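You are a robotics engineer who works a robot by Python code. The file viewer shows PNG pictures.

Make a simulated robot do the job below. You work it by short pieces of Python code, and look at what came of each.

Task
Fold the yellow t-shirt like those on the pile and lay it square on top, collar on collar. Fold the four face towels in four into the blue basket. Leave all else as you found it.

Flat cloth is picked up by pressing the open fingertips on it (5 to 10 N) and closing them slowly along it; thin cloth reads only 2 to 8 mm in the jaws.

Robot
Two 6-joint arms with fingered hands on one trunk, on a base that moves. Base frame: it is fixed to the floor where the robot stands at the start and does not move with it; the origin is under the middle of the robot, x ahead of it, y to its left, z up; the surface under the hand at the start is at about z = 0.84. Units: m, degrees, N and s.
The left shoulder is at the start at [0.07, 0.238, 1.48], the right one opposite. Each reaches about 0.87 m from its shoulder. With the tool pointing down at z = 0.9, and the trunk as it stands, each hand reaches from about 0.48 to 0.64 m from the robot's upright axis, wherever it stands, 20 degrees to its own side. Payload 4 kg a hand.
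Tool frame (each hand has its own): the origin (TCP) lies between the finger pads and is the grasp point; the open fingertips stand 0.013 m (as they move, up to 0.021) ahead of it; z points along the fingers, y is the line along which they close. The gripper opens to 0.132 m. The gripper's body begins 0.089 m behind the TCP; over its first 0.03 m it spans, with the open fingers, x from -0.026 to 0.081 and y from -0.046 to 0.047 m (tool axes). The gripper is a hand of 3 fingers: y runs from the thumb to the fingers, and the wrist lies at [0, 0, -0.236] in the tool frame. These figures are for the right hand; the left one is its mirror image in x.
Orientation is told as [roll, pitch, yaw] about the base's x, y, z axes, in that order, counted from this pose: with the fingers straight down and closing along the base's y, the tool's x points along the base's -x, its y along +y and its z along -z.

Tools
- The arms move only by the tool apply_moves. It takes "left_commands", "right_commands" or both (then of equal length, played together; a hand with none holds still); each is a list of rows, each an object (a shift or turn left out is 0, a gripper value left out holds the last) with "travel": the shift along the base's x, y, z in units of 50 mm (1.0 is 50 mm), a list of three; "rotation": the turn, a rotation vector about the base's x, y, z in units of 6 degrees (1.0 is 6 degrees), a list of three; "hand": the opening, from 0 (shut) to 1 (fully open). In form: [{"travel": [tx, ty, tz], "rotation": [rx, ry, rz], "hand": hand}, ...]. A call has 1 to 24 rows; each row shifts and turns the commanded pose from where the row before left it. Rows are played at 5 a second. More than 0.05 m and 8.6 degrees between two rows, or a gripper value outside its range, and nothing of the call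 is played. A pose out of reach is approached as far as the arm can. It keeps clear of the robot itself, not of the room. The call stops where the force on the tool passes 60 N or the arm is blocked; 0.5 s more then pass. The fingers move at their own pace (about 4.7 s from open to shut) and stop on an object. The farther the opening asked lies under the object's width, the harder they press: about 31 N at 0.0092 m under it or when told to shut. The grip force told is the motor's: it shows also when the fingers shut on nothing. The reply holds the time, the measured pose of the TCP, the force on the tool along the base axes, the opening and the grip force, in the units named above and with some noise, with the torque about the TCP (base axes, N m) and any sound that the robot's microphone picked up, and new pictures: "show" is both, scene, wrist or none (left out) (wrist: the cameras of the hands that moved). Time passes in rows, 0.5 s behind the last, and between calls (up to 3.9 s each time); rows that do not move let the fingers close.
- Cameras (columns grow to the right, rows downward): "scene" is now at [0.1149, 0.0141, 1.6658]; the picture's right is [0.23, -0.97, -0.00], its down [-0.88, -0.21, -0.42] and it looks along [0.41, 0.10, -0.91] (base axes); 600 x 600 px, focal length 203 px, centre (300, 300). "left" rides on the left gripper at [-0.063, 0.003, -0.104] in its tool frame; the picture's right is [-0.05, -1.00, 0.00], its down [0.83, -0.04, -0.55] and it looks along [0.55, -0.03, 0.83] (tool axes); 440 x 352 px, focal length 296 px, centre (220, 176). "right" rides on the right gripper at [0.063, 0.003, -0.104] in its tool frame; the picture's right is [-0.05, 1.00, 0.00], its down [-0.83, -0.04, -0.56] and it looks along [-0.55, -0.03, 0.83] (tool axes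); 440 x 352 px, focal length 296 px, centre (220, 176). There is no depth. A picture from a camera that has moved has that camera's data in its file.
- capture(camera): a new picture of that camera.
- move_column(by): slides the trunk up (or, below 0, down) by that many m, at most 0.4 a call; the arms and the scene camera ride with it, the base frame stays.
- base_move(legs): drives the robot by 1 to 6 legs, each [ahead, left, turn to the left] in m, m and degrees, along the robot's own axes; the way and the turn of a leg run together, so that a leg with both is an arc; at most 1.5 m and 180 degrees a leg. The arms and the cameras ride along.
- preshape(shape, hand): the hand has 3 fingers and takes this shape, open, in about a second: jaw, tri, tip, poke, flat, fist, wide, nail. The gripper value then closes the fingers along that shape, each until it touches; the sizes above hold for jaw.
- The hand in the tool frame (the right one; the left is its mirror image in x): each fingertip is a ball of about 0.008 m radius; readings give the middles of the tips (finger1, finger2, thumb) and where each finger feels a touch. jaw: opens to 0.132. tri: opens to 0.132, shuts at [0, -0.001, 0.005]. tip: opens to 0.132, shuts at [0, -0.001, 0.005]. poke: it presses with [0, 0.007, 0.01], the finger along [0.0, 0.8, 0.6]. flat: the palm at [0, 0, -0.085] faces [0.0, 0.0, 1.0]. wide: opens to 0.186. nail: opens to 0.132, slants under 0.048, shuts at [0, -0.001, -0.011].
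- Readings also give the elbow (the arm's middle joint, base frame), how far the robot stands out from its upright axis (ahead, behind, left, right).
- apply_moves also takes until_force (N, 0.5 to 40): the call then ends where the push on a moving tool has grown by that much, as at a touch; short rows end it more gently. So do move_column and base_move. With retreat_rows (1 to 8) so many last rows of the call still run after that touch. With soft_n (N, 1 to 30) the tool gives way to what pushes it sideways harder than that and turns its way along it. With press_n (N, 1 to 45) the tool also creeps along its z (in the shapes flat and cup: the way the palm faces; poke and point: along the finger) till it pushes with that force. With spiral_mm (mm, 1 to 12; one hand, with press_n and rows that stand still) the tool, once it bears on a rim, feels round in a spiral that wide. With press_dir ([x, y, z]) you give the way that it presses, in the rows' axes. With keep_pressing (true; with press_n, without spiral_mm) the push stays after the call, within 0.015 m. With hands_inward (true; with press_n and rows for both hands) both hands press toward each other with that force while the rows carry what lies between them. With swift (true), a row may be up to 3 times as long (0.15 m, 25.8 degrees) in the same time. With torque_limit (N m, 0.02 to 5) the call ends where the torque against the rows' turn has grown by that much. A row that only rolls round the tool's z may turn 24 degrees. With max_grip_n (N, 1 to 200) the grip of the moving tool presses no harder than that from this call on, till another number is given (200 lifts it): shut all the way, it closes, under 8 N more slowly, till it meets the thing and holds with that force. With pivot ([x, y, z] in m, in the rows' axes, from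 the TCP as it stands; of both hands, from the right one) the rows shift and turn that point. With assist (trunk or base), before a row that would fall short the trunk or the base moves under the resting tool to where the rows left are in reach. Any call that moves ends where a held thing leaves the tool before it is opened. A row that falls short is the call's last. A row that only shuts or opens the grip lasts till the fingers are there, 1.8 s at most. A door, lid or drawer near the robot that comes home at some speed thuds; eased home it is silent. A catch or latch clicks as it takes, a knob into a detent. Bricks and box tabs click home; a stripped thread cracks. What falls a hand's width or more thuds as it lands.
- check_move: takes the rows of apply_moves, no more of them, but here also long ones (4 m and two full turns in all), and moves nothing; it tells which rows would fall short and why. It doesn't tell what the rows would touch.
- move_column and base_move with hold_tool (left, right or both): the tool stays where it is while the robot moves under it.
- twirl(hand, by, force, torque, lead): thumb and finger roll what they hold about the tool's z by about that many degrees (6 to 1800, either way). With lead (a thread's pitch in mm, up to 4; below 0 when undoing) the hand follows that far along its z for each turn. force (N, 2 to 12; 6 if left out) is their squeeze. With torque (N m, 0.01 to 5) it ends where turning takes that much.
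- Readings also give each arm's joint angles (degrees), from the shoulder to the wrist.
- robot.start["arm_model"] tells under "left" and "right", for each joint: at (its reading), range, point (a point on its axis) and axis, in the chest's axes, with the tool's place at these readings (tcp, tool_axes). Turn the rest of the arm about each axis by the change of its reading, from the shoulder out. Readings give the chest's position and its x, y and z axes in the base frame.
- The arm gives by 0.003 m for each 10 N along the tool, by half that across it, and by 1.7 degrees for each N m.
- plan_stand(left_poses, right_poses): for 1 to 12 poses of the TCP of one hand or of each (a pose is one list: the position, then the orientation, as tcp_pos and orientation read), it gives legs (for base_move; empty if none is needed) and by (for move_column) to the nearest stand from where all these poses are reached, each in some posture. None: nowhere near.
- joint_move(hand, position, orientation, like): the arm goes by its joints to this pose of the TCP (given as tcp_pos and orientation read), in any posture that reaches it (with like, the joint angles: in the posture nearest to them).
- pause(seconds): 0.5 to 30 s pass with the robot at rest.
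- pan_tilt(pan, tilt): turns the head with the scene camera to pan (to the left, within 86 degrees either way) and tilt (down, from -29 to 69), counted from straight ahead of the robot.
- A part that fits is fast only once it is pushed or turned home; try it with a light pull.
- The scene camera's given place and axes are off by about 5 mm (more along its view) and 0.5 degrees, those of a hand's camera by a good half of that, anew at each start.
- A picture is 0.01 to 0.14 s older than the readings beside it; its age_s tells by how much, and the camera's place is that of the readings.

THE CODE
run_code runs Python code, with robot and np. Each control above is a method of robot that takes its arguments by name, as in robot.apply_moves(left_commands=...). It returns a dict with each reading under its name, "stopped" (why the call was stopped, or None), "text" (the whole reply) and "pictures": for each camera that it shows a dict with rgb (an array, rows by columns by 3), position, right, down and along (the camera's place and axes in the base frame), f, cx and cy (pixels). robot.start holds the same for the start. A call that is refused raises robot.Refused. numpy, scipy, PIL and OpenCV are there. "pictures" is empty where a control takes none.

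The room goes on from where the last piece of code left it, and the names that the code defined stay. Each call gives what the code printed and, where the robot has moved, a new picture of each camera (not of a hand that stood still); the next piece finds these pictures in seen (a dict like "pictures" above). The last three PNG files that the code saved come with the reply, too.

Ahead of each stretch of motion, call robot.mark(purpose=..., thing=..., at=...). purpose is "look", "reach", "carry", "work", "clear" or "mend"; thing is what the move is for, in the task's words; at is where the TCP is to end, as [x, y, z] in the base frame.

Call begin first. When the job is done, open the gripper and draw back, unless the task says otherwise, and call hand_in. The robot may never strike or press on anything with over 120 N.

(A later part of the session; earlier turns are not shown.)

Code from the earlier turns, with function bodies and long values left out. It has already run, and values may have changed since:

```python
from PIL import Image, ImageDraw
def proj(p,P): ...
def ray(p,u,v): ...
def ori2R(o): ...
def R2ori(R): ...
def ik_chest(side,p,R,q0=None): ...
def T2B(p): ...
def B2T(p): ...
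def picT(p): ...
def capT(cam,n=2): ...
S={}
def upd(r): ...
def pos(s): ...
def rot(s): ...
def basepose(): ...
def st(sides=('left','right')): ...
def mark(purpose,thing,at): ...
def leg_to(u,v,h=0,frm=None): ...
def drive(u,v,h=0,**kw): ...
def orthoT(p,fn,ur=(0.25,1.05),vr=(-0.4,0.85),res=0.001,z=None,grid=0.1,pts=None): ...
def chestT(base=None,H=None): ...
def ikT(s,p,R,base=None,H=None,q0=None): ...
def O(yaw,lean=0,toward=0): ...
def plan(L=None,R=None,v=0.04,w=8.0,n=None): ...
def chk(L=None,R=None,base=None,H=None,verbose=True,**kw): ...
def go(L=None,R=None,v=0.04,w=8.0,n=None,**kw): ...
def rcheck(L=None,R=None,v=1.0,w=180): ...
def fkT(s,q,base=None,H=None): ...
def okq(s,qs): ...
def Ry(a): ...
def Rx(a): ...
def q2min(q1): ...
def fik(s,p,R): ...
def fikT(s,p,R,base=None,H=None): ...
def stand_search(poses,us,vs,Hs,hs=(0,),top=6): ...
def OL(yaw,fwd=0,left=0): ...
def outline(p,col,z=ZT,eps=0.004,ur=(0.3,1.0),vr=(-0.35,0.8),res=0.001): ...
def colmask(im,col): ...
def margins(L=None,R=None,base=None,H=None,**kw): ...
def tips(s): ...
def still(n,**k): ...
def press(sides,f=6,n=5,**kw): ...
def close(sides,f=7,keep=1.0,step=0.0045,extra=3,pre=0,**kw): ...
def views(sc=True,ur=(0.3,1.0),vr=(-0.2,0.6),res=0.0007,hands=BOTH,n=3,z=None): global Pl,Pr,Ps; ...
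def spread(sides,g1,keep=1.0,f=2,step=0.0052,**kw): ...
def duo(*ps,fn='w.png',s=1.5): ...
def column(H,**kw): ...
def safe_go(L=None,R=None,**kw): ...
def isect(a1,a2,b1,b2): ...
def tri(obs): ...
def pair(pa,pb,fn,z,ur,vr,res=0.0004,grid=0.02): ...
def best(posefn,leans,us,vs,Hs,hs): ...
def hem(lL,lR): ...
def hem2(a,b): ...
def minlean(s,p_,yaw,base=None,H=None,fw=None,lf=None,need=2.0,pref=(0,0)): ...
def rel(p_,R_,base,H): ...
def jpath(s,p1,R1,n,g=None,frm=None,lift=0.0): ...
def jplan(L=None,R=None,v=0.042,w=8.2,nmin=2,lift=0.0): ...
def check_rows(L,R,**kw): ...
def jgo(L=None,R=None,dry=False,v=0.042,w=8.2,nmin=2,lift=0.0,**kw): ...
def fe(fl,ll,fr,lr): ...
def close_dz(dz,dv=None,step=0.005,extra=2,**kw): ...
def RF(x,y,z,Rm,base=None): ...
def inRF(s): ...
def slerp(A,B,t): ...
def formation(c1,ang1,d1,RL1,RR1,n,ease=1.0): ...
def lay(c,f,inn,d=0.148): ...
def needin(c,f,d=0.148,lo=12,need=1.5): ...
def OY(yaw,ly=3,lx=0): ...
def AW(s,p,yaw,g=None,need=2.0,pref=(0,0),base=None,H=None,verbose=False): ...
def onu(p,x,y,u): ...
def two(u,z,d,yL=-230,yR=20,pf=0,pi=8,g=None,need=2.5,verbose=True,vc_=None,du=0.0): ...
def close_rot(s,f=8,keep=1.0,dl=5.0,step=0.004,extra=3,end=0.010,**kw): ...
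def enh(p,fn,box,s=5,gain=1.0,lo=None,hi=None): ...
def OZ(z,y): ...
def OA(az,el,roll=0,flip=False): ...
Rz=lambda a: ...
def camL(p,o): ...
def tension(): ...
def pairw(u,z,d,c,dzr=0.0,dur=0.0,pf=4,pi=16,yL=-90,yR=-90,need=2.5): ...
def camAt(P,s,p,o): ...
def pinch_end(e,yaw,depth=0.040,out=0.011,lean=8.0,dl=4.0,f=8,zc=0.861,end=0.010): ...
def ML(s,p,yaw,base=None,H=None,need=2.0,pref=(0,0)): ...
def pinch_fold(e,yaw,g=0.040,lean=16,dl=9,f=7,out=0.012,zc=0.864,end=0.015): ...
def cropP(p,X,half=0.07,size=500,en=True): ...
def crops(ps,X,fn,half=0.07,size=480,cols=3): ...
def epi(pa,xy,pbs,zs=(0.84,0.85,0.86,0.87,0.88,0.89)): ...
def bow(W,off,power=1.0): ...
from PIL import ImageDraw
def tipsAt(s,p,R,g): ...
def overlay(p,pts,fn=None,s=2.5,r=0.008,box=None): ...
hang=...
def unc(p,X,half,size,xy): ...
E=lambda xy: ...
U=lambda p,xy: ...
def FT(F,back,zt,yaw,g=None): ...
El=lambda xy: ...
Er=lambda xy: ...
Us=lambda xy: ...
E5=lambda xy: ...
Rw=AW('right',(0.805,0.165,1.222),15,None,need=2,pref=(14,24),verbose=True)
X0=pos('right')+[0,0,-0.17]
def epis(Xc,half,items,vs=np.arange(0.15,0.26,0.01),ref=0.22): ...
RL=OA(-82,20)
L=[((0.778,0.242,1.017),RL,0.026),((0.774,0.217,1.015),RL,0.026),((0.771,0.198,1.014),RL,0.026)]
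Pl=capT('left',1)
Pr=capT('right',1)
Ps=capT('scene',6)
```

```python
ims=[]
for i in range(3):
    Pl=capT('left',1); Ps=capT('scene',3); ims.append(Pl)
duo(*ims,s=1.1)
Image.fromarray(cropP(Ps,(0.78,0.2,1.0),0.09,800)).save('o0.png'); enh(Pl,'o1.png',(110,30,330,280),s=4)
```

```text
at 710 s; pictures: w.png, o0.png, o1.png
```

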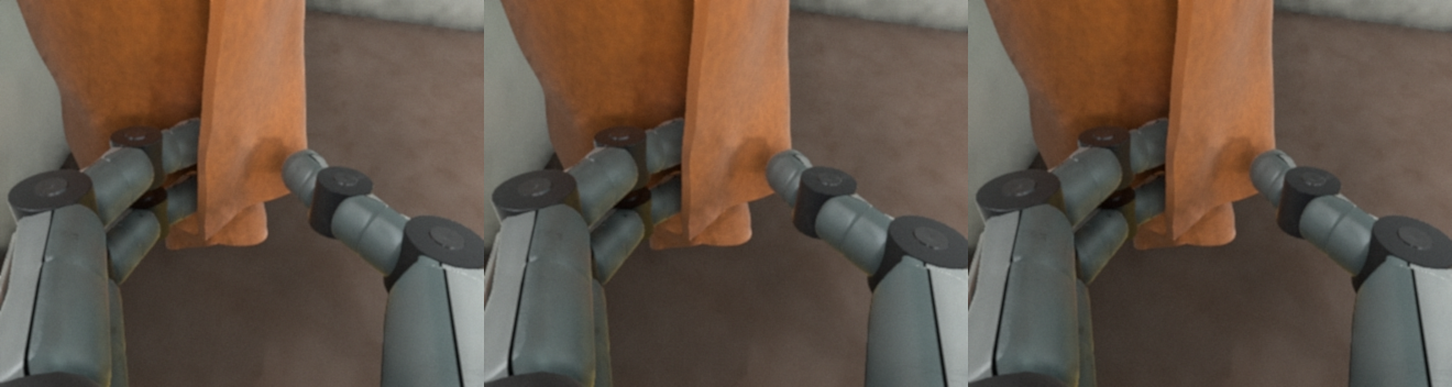

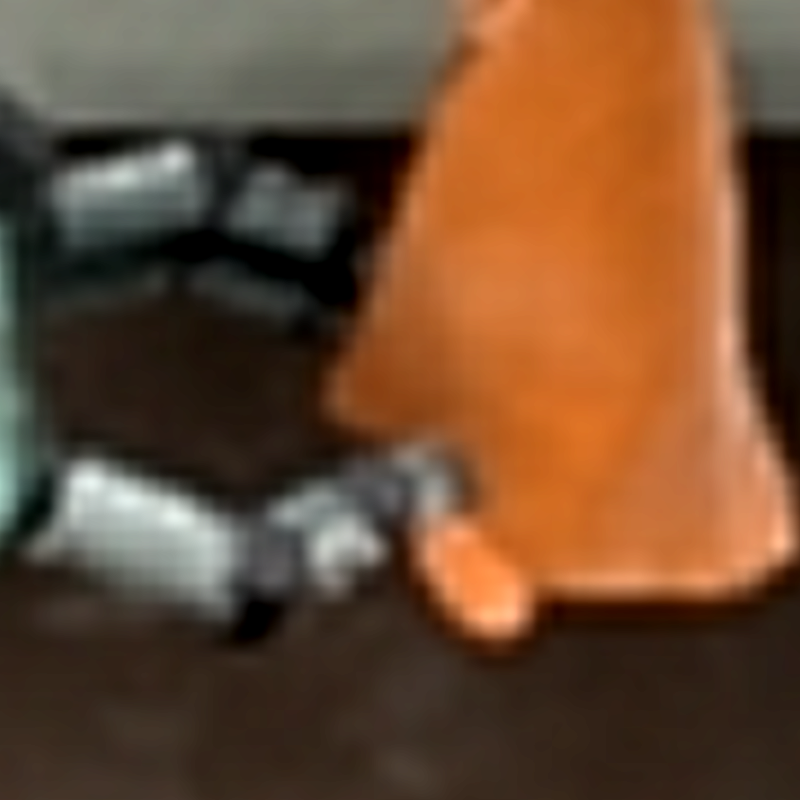

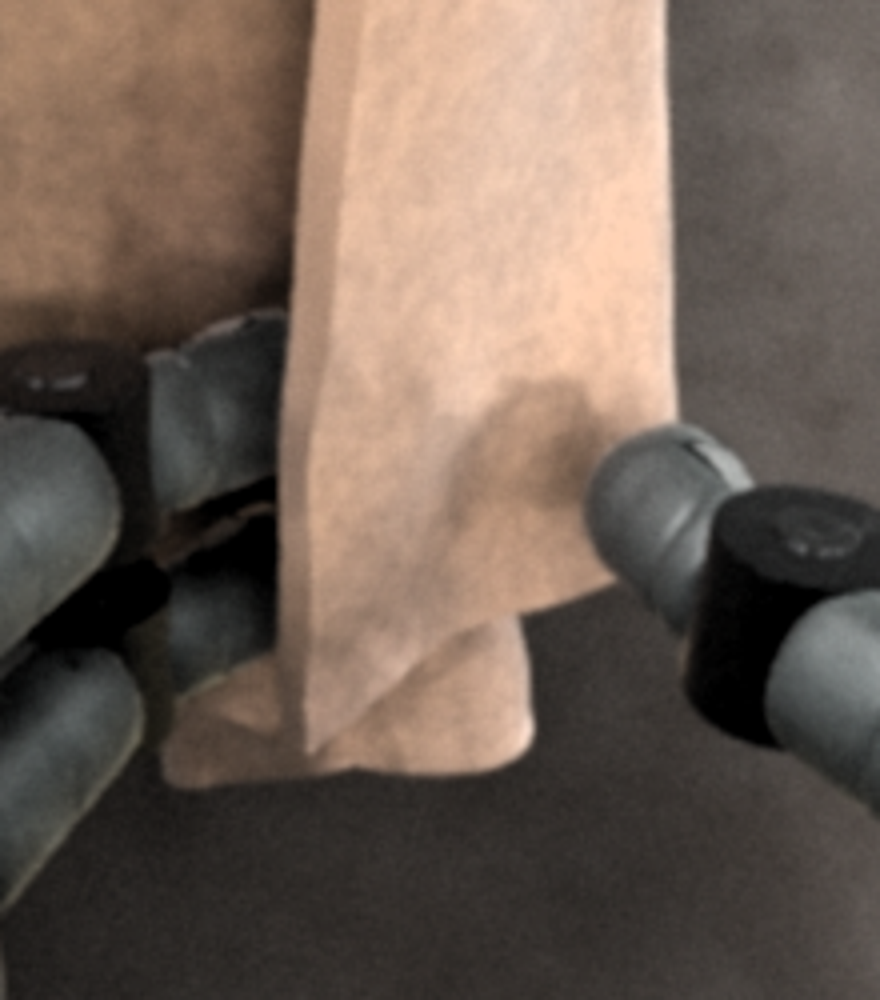

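```python
X,e=tri([(Pl,(187,217.6)),(Ps,unc(Ps,(0.78,0.2,1.0),0.09,800,(322,405)))]); loc=rot('left').T@(X-pos('left')); print(X,e,loc.round(4))
if loc[2]<-0.003:
    close(['left'],f=0,keep=0.8,step=0.006,extra=3); st(['left']); print(S['left_fingertips'])
    Pl=capT('left',1); duo(Pl,s=2.2)
```

```text
[0.7815 0.2166 0.9972] [2.9, 0.3] [ 0.0215  0.0126 -0.0111]
left pos [0.78   0.1984 1.0133] ori [ -0.5 -69.8 -81.2] F [1.  0.2 0.7] open 0.0 grip 30.7 q [28.2, -5.0, 0.0, 43.7, 69.2, -72.7, -13.3]
t 712.1 base [ 0.208  0.23  -0.2  ] H 1.4898 stopped: None
[[-0.0126, 0.0049, 0.0063], [0.0117, 0.0052, 0.0058], [-0.0004, -0.0055, 0.0055]]
at 713 s; pictures: scene, left, w.png
```

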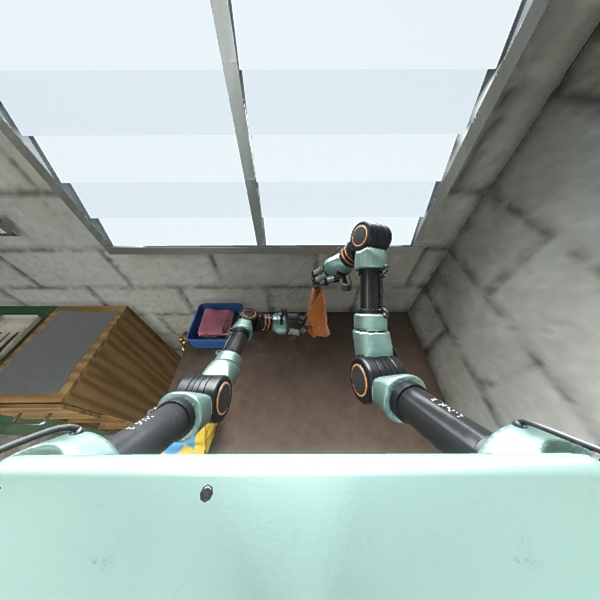

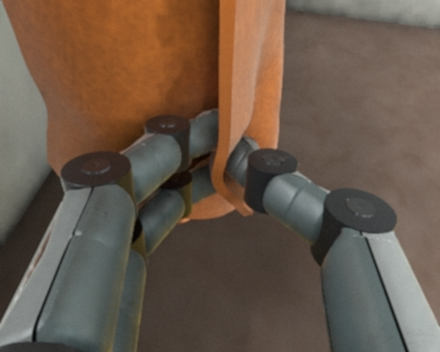

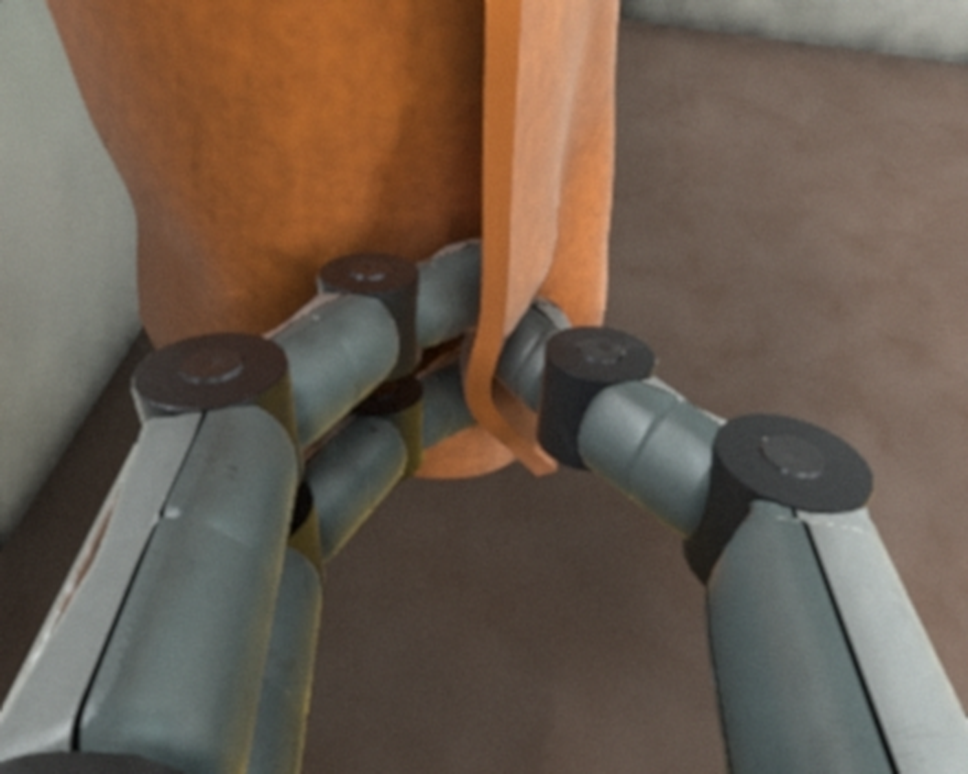

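```python
mark('work','orange face towel',(0.793,0.343,1.14))
l2,r2=pairw(0.793,1.14,0.108,0.235)
l1=((0.785,0.272,1.06),OA(-86,42),None); r1=AW('right',(0.802,0.15,1.19),-38,None,pref=(10,22),need=2,verbose=True)
print(margins([l1,l2],[r1,r2]))
safe_go([l1,l2],[r1,r2],v=0.028); st(); print('tension',tension())
hang(); X0=(pos('left')+pos('right'))/2+[0,0,-0.12]; Image.fromarray(cropP(Ps,X0,0.22,900)).save('o0.png')
```

```text
left [0.793 0.343 1.14 ] -90 4 -20
right [0.793 0.127 1.14 ] -90 4 16
right [0.802 0.15  1.19 ] -38 10 22
{'left': (3.8, 13, 14), 'right': (2.1, 1, 14)}
left pos [0.793  0.3437 1.1401] ori [  3.7 -20.2 -90.7] F [ 0.8 -0.4  0.2] open 0.0 grip 31.0 q [34.2, -6.3, 0.0, 83.5, 15.9, -112.0, 10.1]
right pos [0.7933 0.127  1.1405] ori [  4.2  15.7 -89.5] F [-0.6  0.3  0.6] open 0.0057 grip 30.3 q [34.6, -10.6, 0.0, 83.2, 7.1, -112.3, 8.5]
t 718.0 base [ 0.208  0.23  -0.2  ] H 1.4898 stopped: None
tension 0.33261297029511744
at 722 s; pictures: scene, right, left, w.png, o0.png
```

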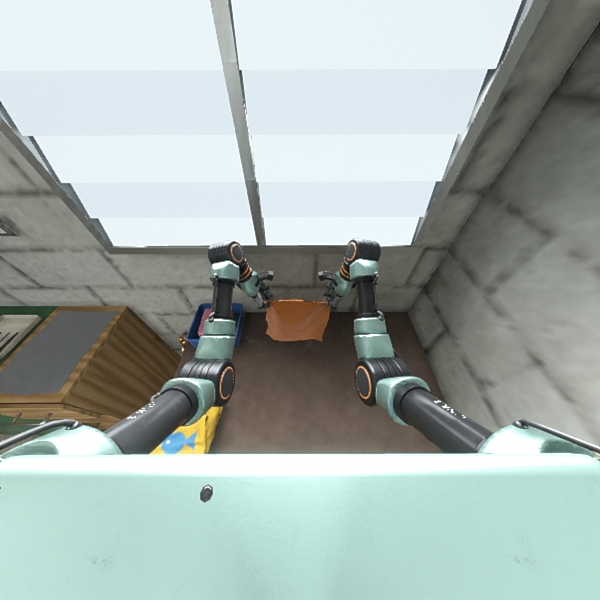

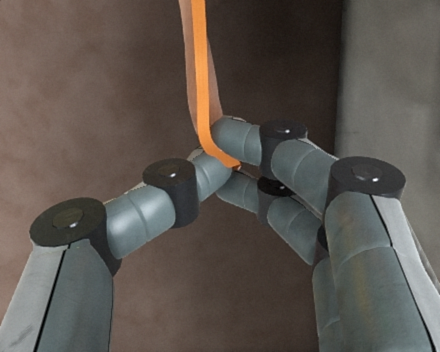

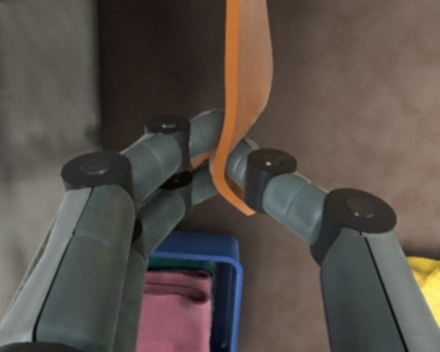

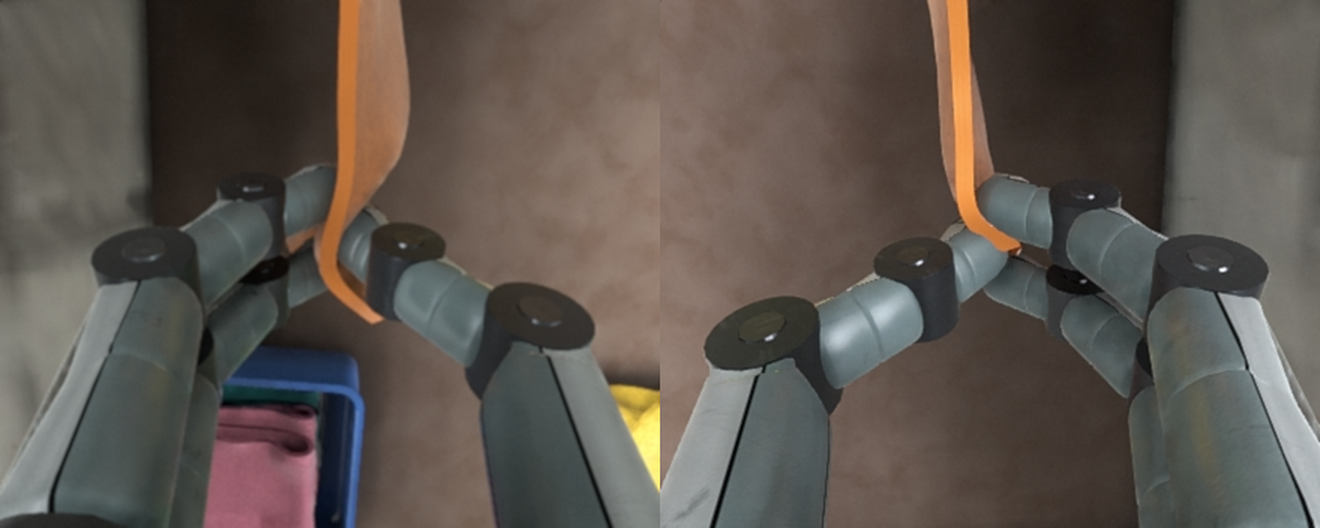

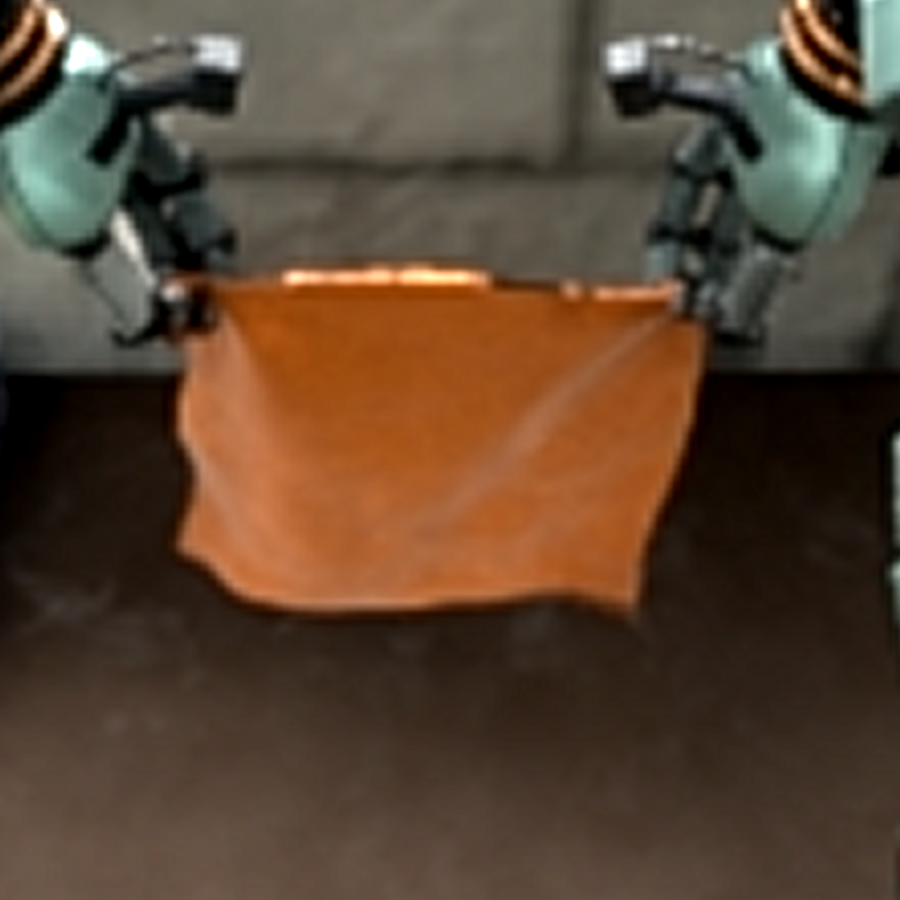

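```python
for xy in [(180,548),(350,612),(540,598),(636,612)]:
    print(xy,[onu(Ps,*unc(Ps,X0,0.22,900,xy),u_).round(3).tolist() for u_ in (0.773,0.793,0.813)])
mark('work','orange face towel',(0.613,0.345,0.932))
W=[pairw(u,z,0.1095,0.235,dzr=0.004) for u,z in [(0.786,1.096),(0.738,1.063),(0.673,0.996),(0.613,0.932)]]
L=[w[0] for w in W]; R=[w[1] for w in W]; print(margins(L,R))
safe_go(L,R,v=[0.022,0.026,0.028,0.028]); st(); print('tension',tension())
views(ur=(0.52,0.86),vr=(0.04,0.44),res=0.0004,z=0.845)
```

```text
(180, 548) [[0.773, 0.373, 0.961], [0.793, 0.379, 0.927], [0.813, 0.386, 0.893]]
(350, 612) [[0.773, 0.29, 0.894], [0.793, 0.292, 0.857], [0.813, 0.295, 0.819]]
(540, 598) [[0.773, 0.188, 0.909], [0.793, 0.186, 0.872], [0.813, 0.184, 0.836]]
(636, 612) [[0.773, 0.135, 0.893], [0.793, 0.131, 0.856], [0.813, 0.126, 0.819]]
left [0.786 0.344 1.096] -90 4 -20
right [0.786 0.126 1.1  ] -90 4 16
left [0.738 0.344 1.063] -90 2 -20
right [0.738 0.126 1.067] -90 2 22
left [0.673 0.344 0.996] -90 4 -22
right [0.673 0.126 1.   ] -90 2 24
left [0.613 0.344 0.932] -90 4 -22
right [0.613 0.126 0.936] -90 0 24
{'left': (2.6, 9, 10), 'right': (2.2, 4, 10)}
left pos [0.6135 0.3437 0.9327] ori [  4.3 -21.9 -90.9] F [ 0.8 -0.8  0.2] open 0.0 grip 30.5 q [-5.2, -6.6, 0.0, 97.3, 15.4, -88.1, -0.6]
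right pos [0.6122 0.1248 0.9365] ori [  0.1  23.7 -89.8] F [-0.2  1.3  1.2] open 0.0057 grip 30.8 q [-2.2, -6.6, 0.0, 94.5, 17.1, -92.3, 0.1]
t 725.4 base [ 0.208  0.23  -0.2  ] H 1.4898 stopped: None
tension 1.0498482064934886
at 725 s; pictures: scene, right, left, o0.png, w.png
```

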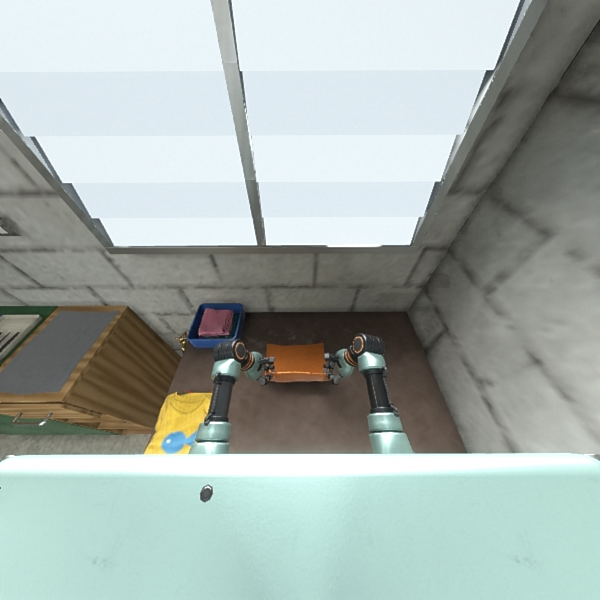

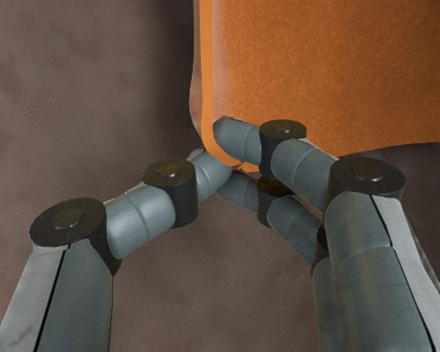

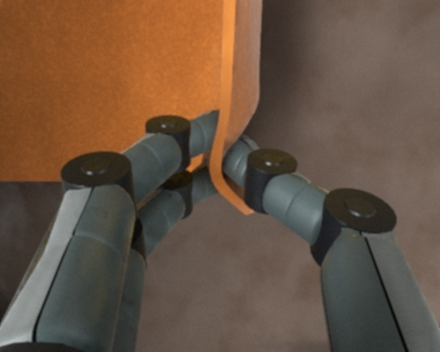

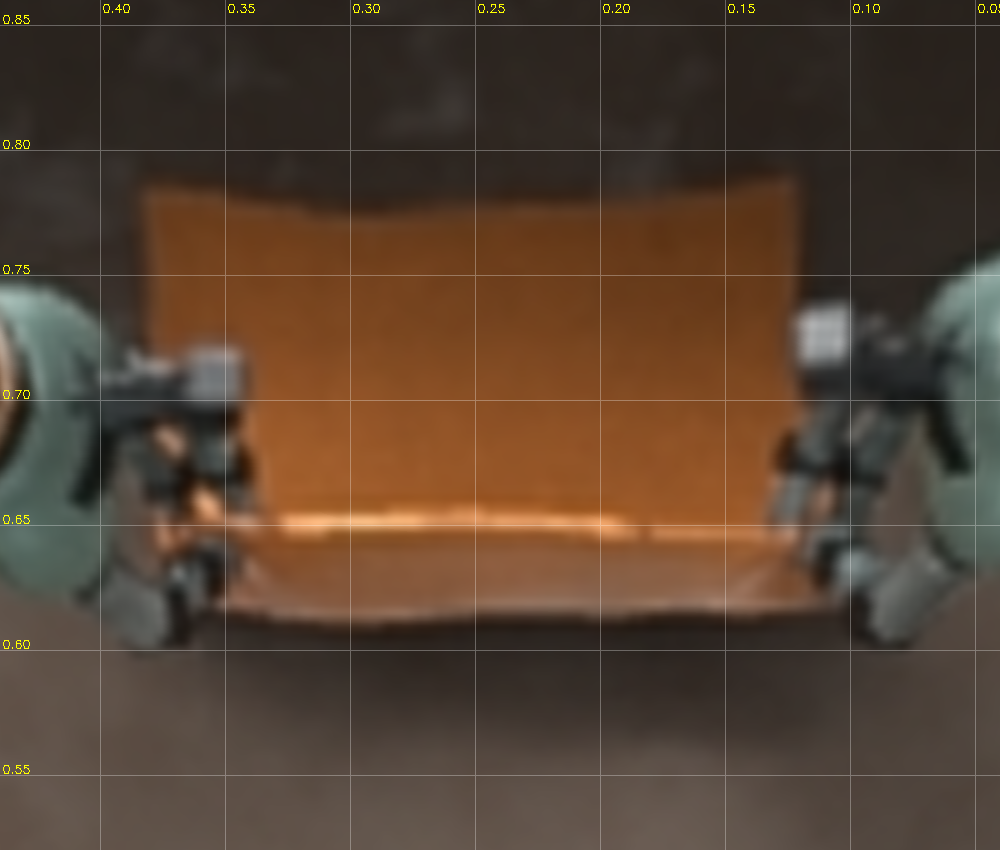

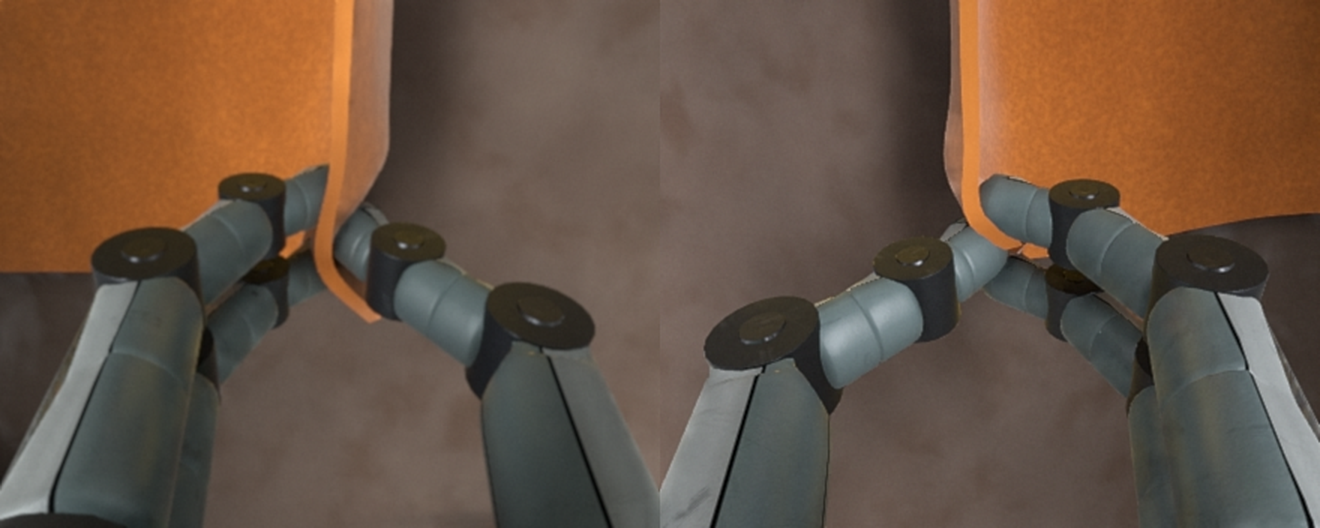

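```python
mark('work','orange face towel',(0.75,0.352,0.872))
W=[pairw(u,z,0.109,c,dzr=0.001,dur=du,pf=2,pi=14) for u,z,c,du in [(0.665,0.925,0.239,0.002),(0.712,0.900,0.242,0.005),(0.737,0.880,0.243,0.006)]]
L=[w[0] for w in W]; R=[w[1] for w in W]; print(margins(L,R))
safe_go(L,R,v=[0.026,0.024,0.016]); st(); print('tension',tension())
views(ur=(0.56,0.86),vr=(0.04,0.44),res=0.0004,z=0.85)
```

```text
left [0.665 0.348 0.925] -90 2 -20
right [0.667 0.13  0.926] -90 2 24
left [0.712 0.351 0.9  ] -90 2 -18
right [0.717 0.133 0.901] -90 -4 18
left [0.737 0.352 0.88 ] -90 2 -18
right [0.743 0.134 0.881] -90 0 14
{'left': (2.9, 0, 5), 'right': (2.3, 2, 5)}
left pos [0.7377 0.3518 0.8794] ori [  2.1 -18.2 -90.3] F [0.5 0.2 0.1] open 0.0 grip 30.8 q [21.9, -4.6, 0.0, 55.2, 14.3, -74.8, -1.6]
right pos [0.7442 0.1343 0.8811] ori [ -0.2  14.3 -90.1] F [-0.1 -0.   0.5] open 0.0057 grip 31.5 q [26.6, -8.7, 0.0, 48.4, 6.8, -74.5, 2.0]
t 727.7 base [ 0.208  0.23  -0.2  ] H 1.4898 stopped: None
tension -0.12400626599703266
at 728 s; pictures: scene, right, left, o0.png, w.png
```

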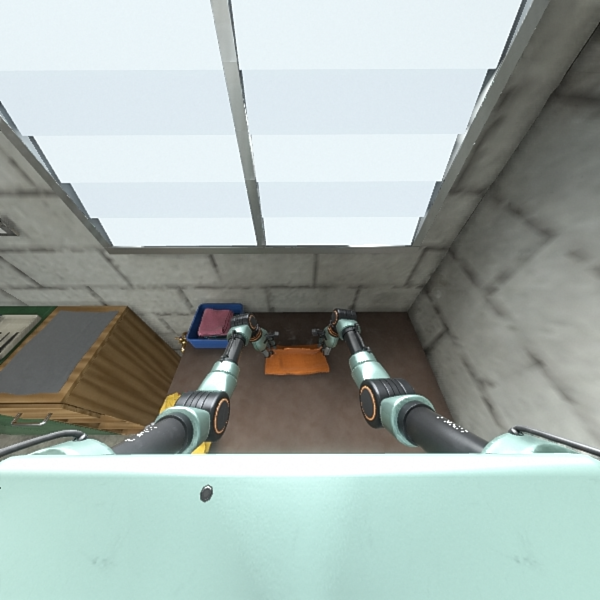

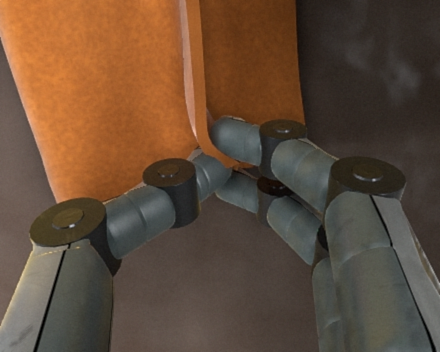

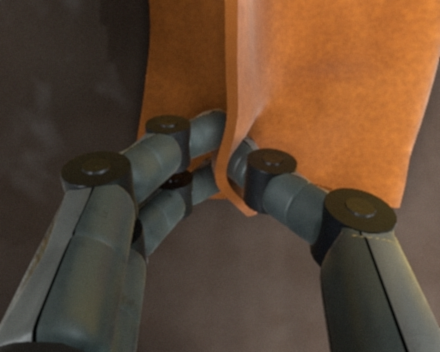

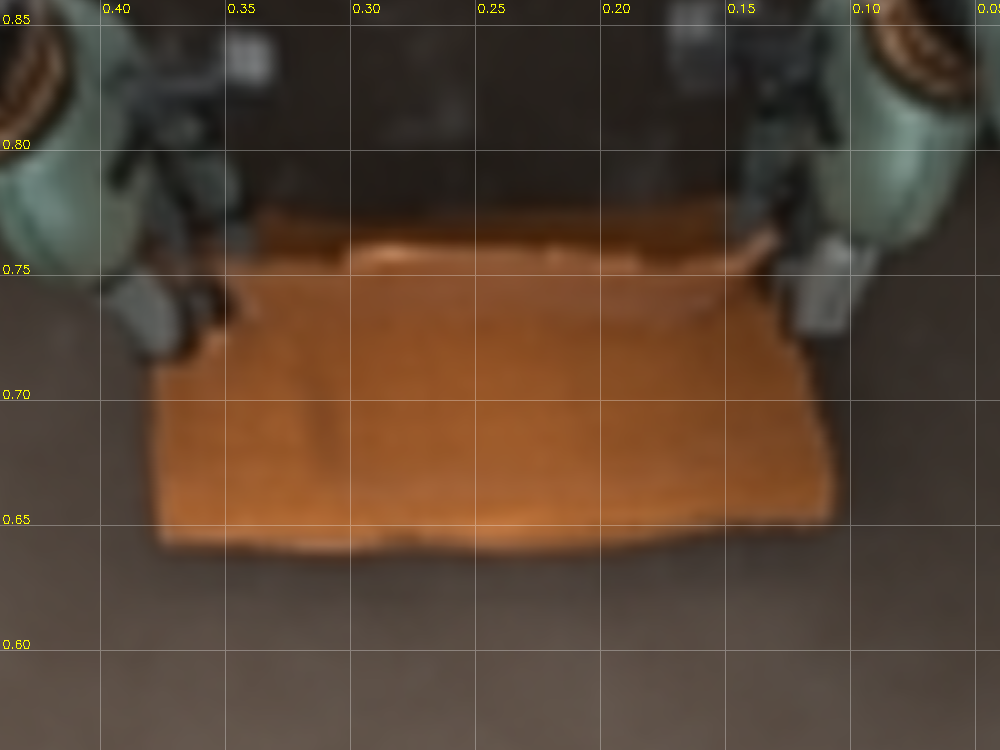

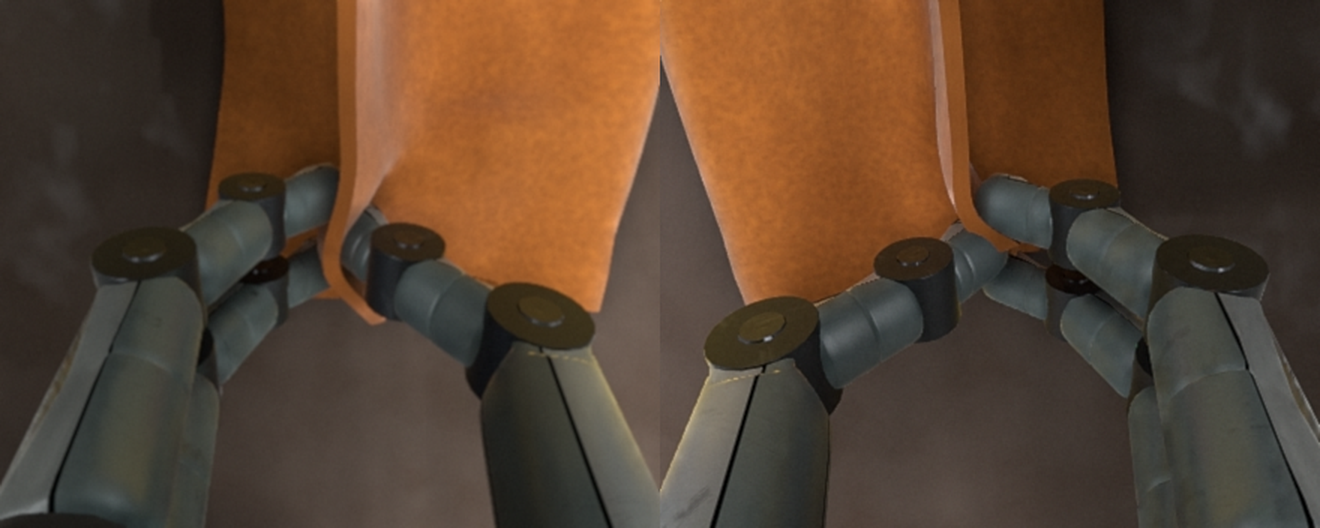

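```python
l=AW('left',(0.752,0.353,0.871),-90,None,pref=(2,-16),need=2,verbose=True); r=AW('right',(0.754,0.130,0.871),-90,None,pref=(0,12),need=2,verbose=True)
safe_go([l],[r],v=0.009); print(tension())
mark('clear','orange face towel',(0.795,0.36,0.925))
g1=0.021
Lw=[(pos('left')-rot('left')[:,1]*g1/2*0.7,None,g1)]; Rw=[(pos('right')-rot('right')[:,1]*g1/2*0.6,None,g1)]
safe_go(Lw,Rw,n=4); P1=capT('right',1); P2=capT('left',1); duo(P2,P1,fn='o1.png')
pl,pr=pos('left'),pos('right')
L=[AW('left',pl+[0.036,0,-0.002],-90,None,pref=(4,-16),need=1.5,verbose=True),AW('left',pl+[0.045,0.005,0.05],-100,0.03,pref=(4,-16),need=1.5,verbose=True)]
R=[AW('right',pr+[0.034,0,-0.002],-90,None,pref=(4,10),need=1.5,verbose=True),AW('right',pr+[0.043,-0.008,0.05],-82,0.03,pref=(4,10),need=1.5,verbose=True)]
safe_go(L,R,v=[0.014,0.028]); st()
views(ur=(0.56,0.86),vr=(0.04,0.44),res=0.0004,z=0.85)
```

```text
left [0.752 0.353 0.871] -90 2 -16
right [0.754 0.13  0.871] -90 0 12
1.5946917181707283
left [0.779 0.353 0.868] -90 4 -16
left [0.788 0.358 0.92 ] -100 4 -16
right [0.781 0.13  0.869] -90 4 10
right [0.79  0.122 0.921] -82 4 10
left pos [0.7876 0.3587 0.9208] ori [   7.1  -14.7 -101.1] F [0.8 0.1 0.4] open 0.0308 grip 0.1 q [29.3, -4.7, 0.0, 52.1, 11.8, -76.5, -10.1]
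right pos [0.7897 0.1221 0.9206] ori [  5.1   9.5 -81.9] F [-0.6 -0.2  0.5] open 0.0292 grip 0.0 q [31.4, -9.3, 0.0, 48.8, 1.9, -75.8, -3.8]
t 732.5 base [ 0.208  0.23  -0.2  ] H 1.4898 stopped: None
at 732 s; pictures: scene, right, left, o1.png, o0.png, w.png
```

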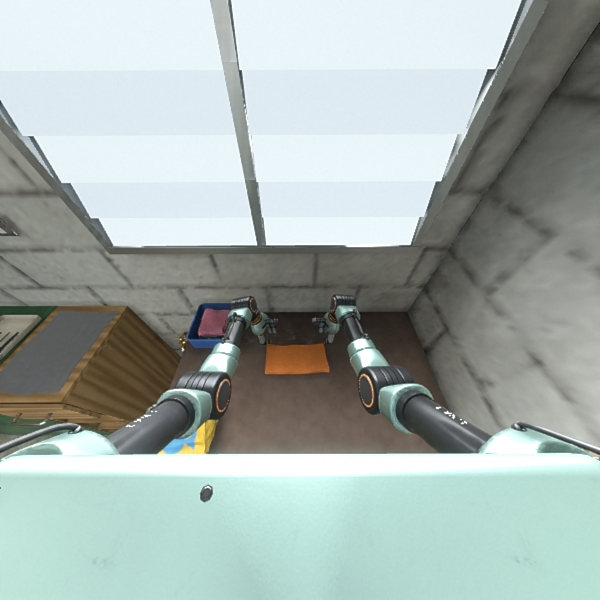

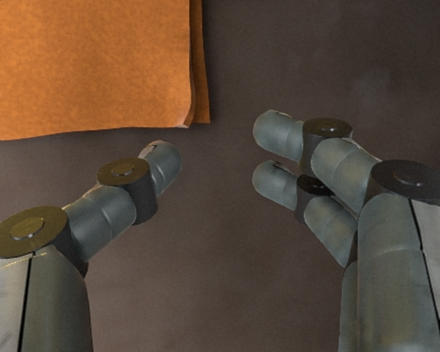

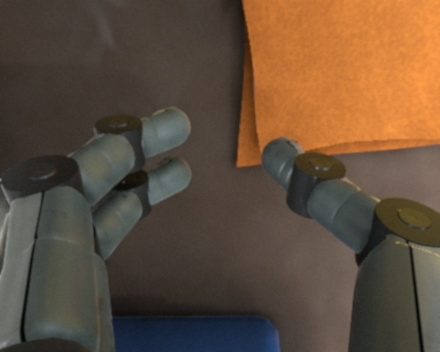

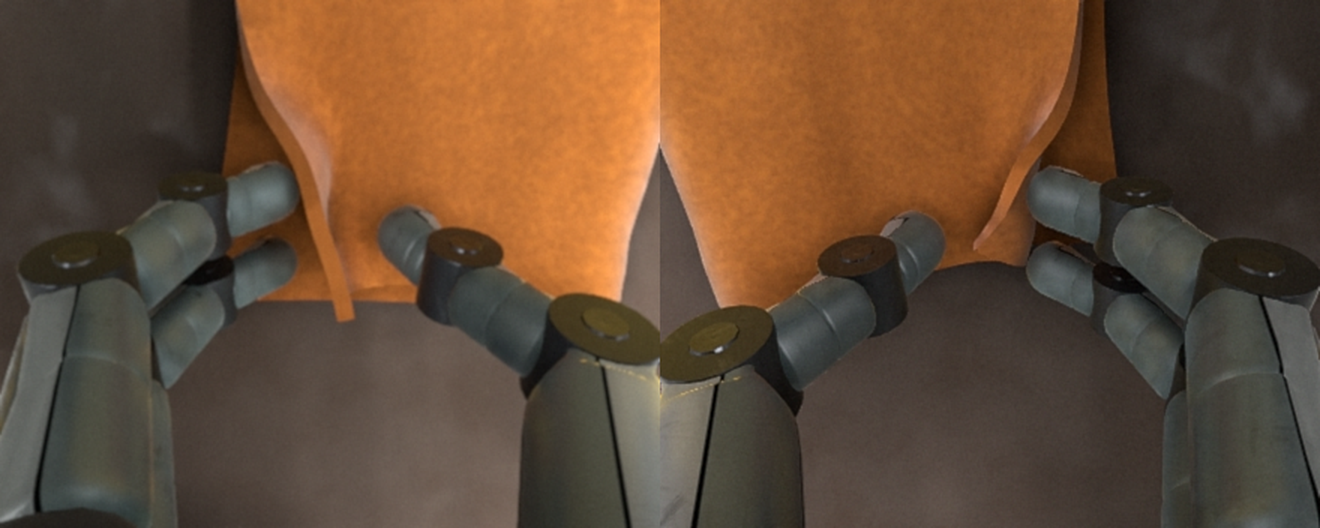

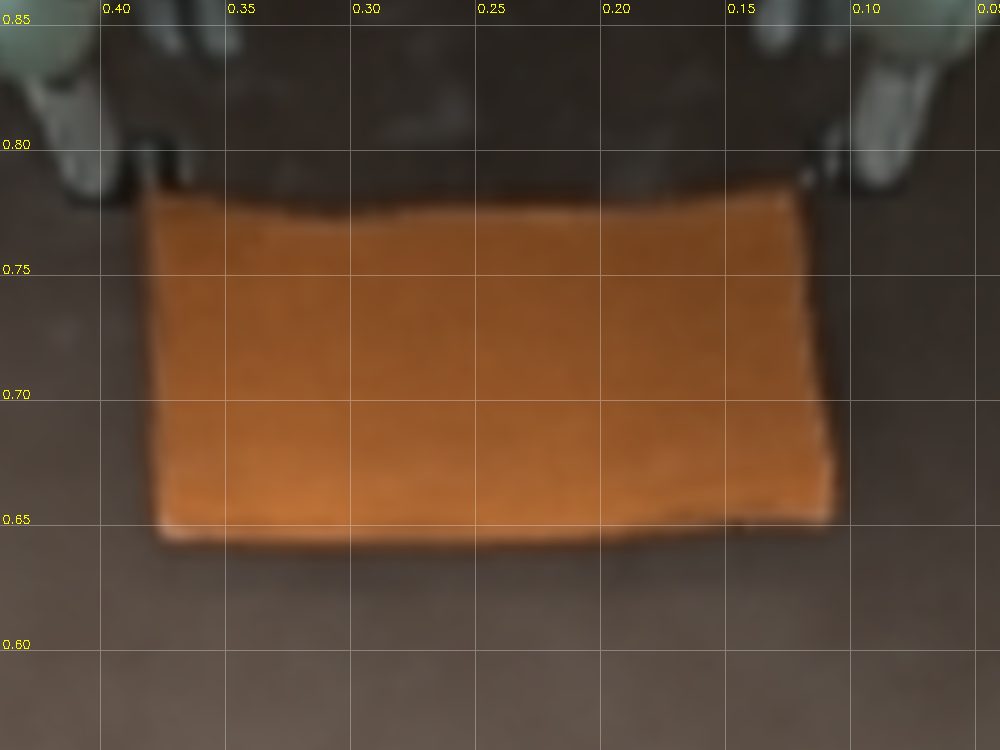

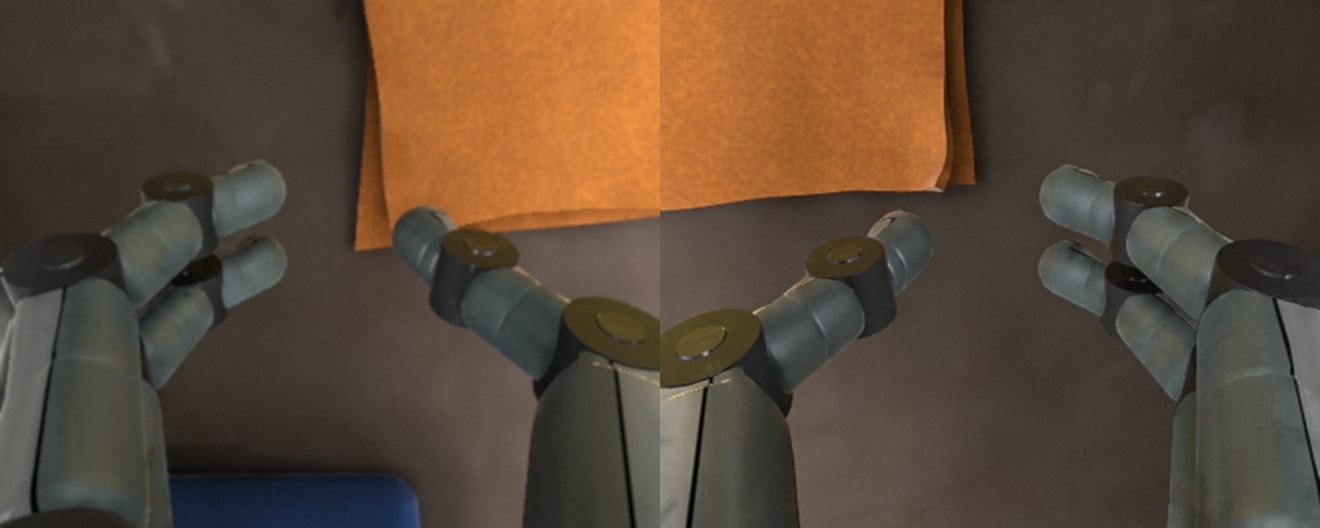

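```python
import inspect
st()
```

```text
left pos [0.7876 0.3587 0.9208] ori [   7.1  -14.7 -101.1] F [0.8 0.1 0.4] open 0.0308 grip 0.1 q [29.3, -4.7, 0.0, 52.1, 11.8, -76.5, -10.1]
right pos [0.7897 0.1221 0.9206] ori [  5.1   9.5 -81.9] F [-0.6 -0.2  0.5] open 0.0292 grip 0.0 q [31.4, -9.3, 0.0, 48.8, 1.9, -75.8, -3.8]
t 732.5 base [ 0.208  0.23  -0.2  ] H 1.4898 stopped: None
at 732 s; pictures: none, as the robot has not moved
```

```python
views(ur=(0.3,1.0),vr=(-0.1,0.78),z=0.846)
yaw=-180
ue=0.713; edge=0.378; end=0.114
poses=[]
for p,ly in [((ue,edge-0.014,0.861),8),((ue,edge-0.014,0.91),8),((0.716,0.25,0.864),16)]:
    poses.append(('left',p,OY(yaw,ly)))
print(stand_search(poses,np.arange(0.13,0.211,0.01),np.arange(0.0,0.12,0.012),[1.40,1.42,1.44,1.46,1.49],top=12))
for b in [(0.17,0.012,0),(0.17,0.025,0),(0.19,0.012,0),(0.205,0.012,0)]:
  for H in (1.40,1.44,1.49):
    try:
        print(b,H,[tuple(int(x) for x in minlean('left',p,yaw,b,H,fw=np.arange(-40,61,2),lf=np.arange(-48,49,2),need=2.0,pref=(0,0))[1:]) for p in [(ue,edge-0.077,0.923),(ue,0.235,0.921),(0.718,end+0.068,0.904),(0.718,end+0.04,0.88),(0.718,end,0.886)]])
    except Exception as e: print(b,H,e)
```

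```text
[(18.5, 0.21, 0.0, 1.42, 0), (17.6, 0.21, 0.012, 1.42, 0), (17.5, 0.2, 0.0, 1.42, 0), (17.4, 0.2, 0.012, 1.42, 0), (17.4, 0.19, 0.0, 1.4, 0), (17.3, 0.18, 0.012, 1.4, 0), (17.2, 0.21, 0.012, 1.44, 0), (17.0, 0.2, 0.0, 1.4, 0), (16.9, 0.21, 0.0, 1.44, 0), (16.9, 0.19, 0.012, 1.42, 0), (16.9, 0.19, 0.012, 1.4, 0), (16.8, 0.18, 0.0, 1.4, 0)]
(0.17, 0.012, 0) 1.4 [(0, 0), (0, 0), (-2, 0), (-4, -4), (-8, -8)]
(0.17, 0.012, 0) 1.44 [(0, 0), (0, 0), (0, 0), (-2, -2), (-8, -4)]
(0.17, 0.012, 0) 1.49 [(0, 0), (0, 0), (0, 0), (0, 0), (-4, -2)]
(0.17, 0.025, 0) 1.4 [(0, 0), (0, 0), (-2, -2), (-6, -4), (-12, -6)]
(0.17, 0.025, 0) 1.44 [(0, 0), (0, 0), (-2, -2), (-4, -4), (-10, -4)]
(0.17, 0.025, 0) 1.49 [(0, 0), (0, 0), (0, 0), (-2, 0), (-4, -4)]
(0.19, 0.012, 0) 1.4 [(0, 0), (0, 0), (0, -4), (-6, -6), (-12, -10)]
(0.19, 0.012, 0) 1.44 [(0, 0), (0, 0), (-2, -2), (-6, -4), (-10, -8)]
(0.19, 0.012, 0) 1.49 [(0, 0), (0, 0), (-2, 0), (-4, 0), (-8, -4)]
(0.205, 0.012, 0) 1.4 [(0, 0), (0, 0), (-4, -4), (-4, -10), (-14, -12)]
(0.205, 0.012, 0) 1.44 [(0, 0), (0, 0), (0, -4), (-8, -6), (-12, -10)]
(0.205, 0.012, 0) 1.49 [(0, 0), (0, 0), (-2, -2), (-6, -2), (-10, -6)]
at 732 s; pictures: o0.png, w.png
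```

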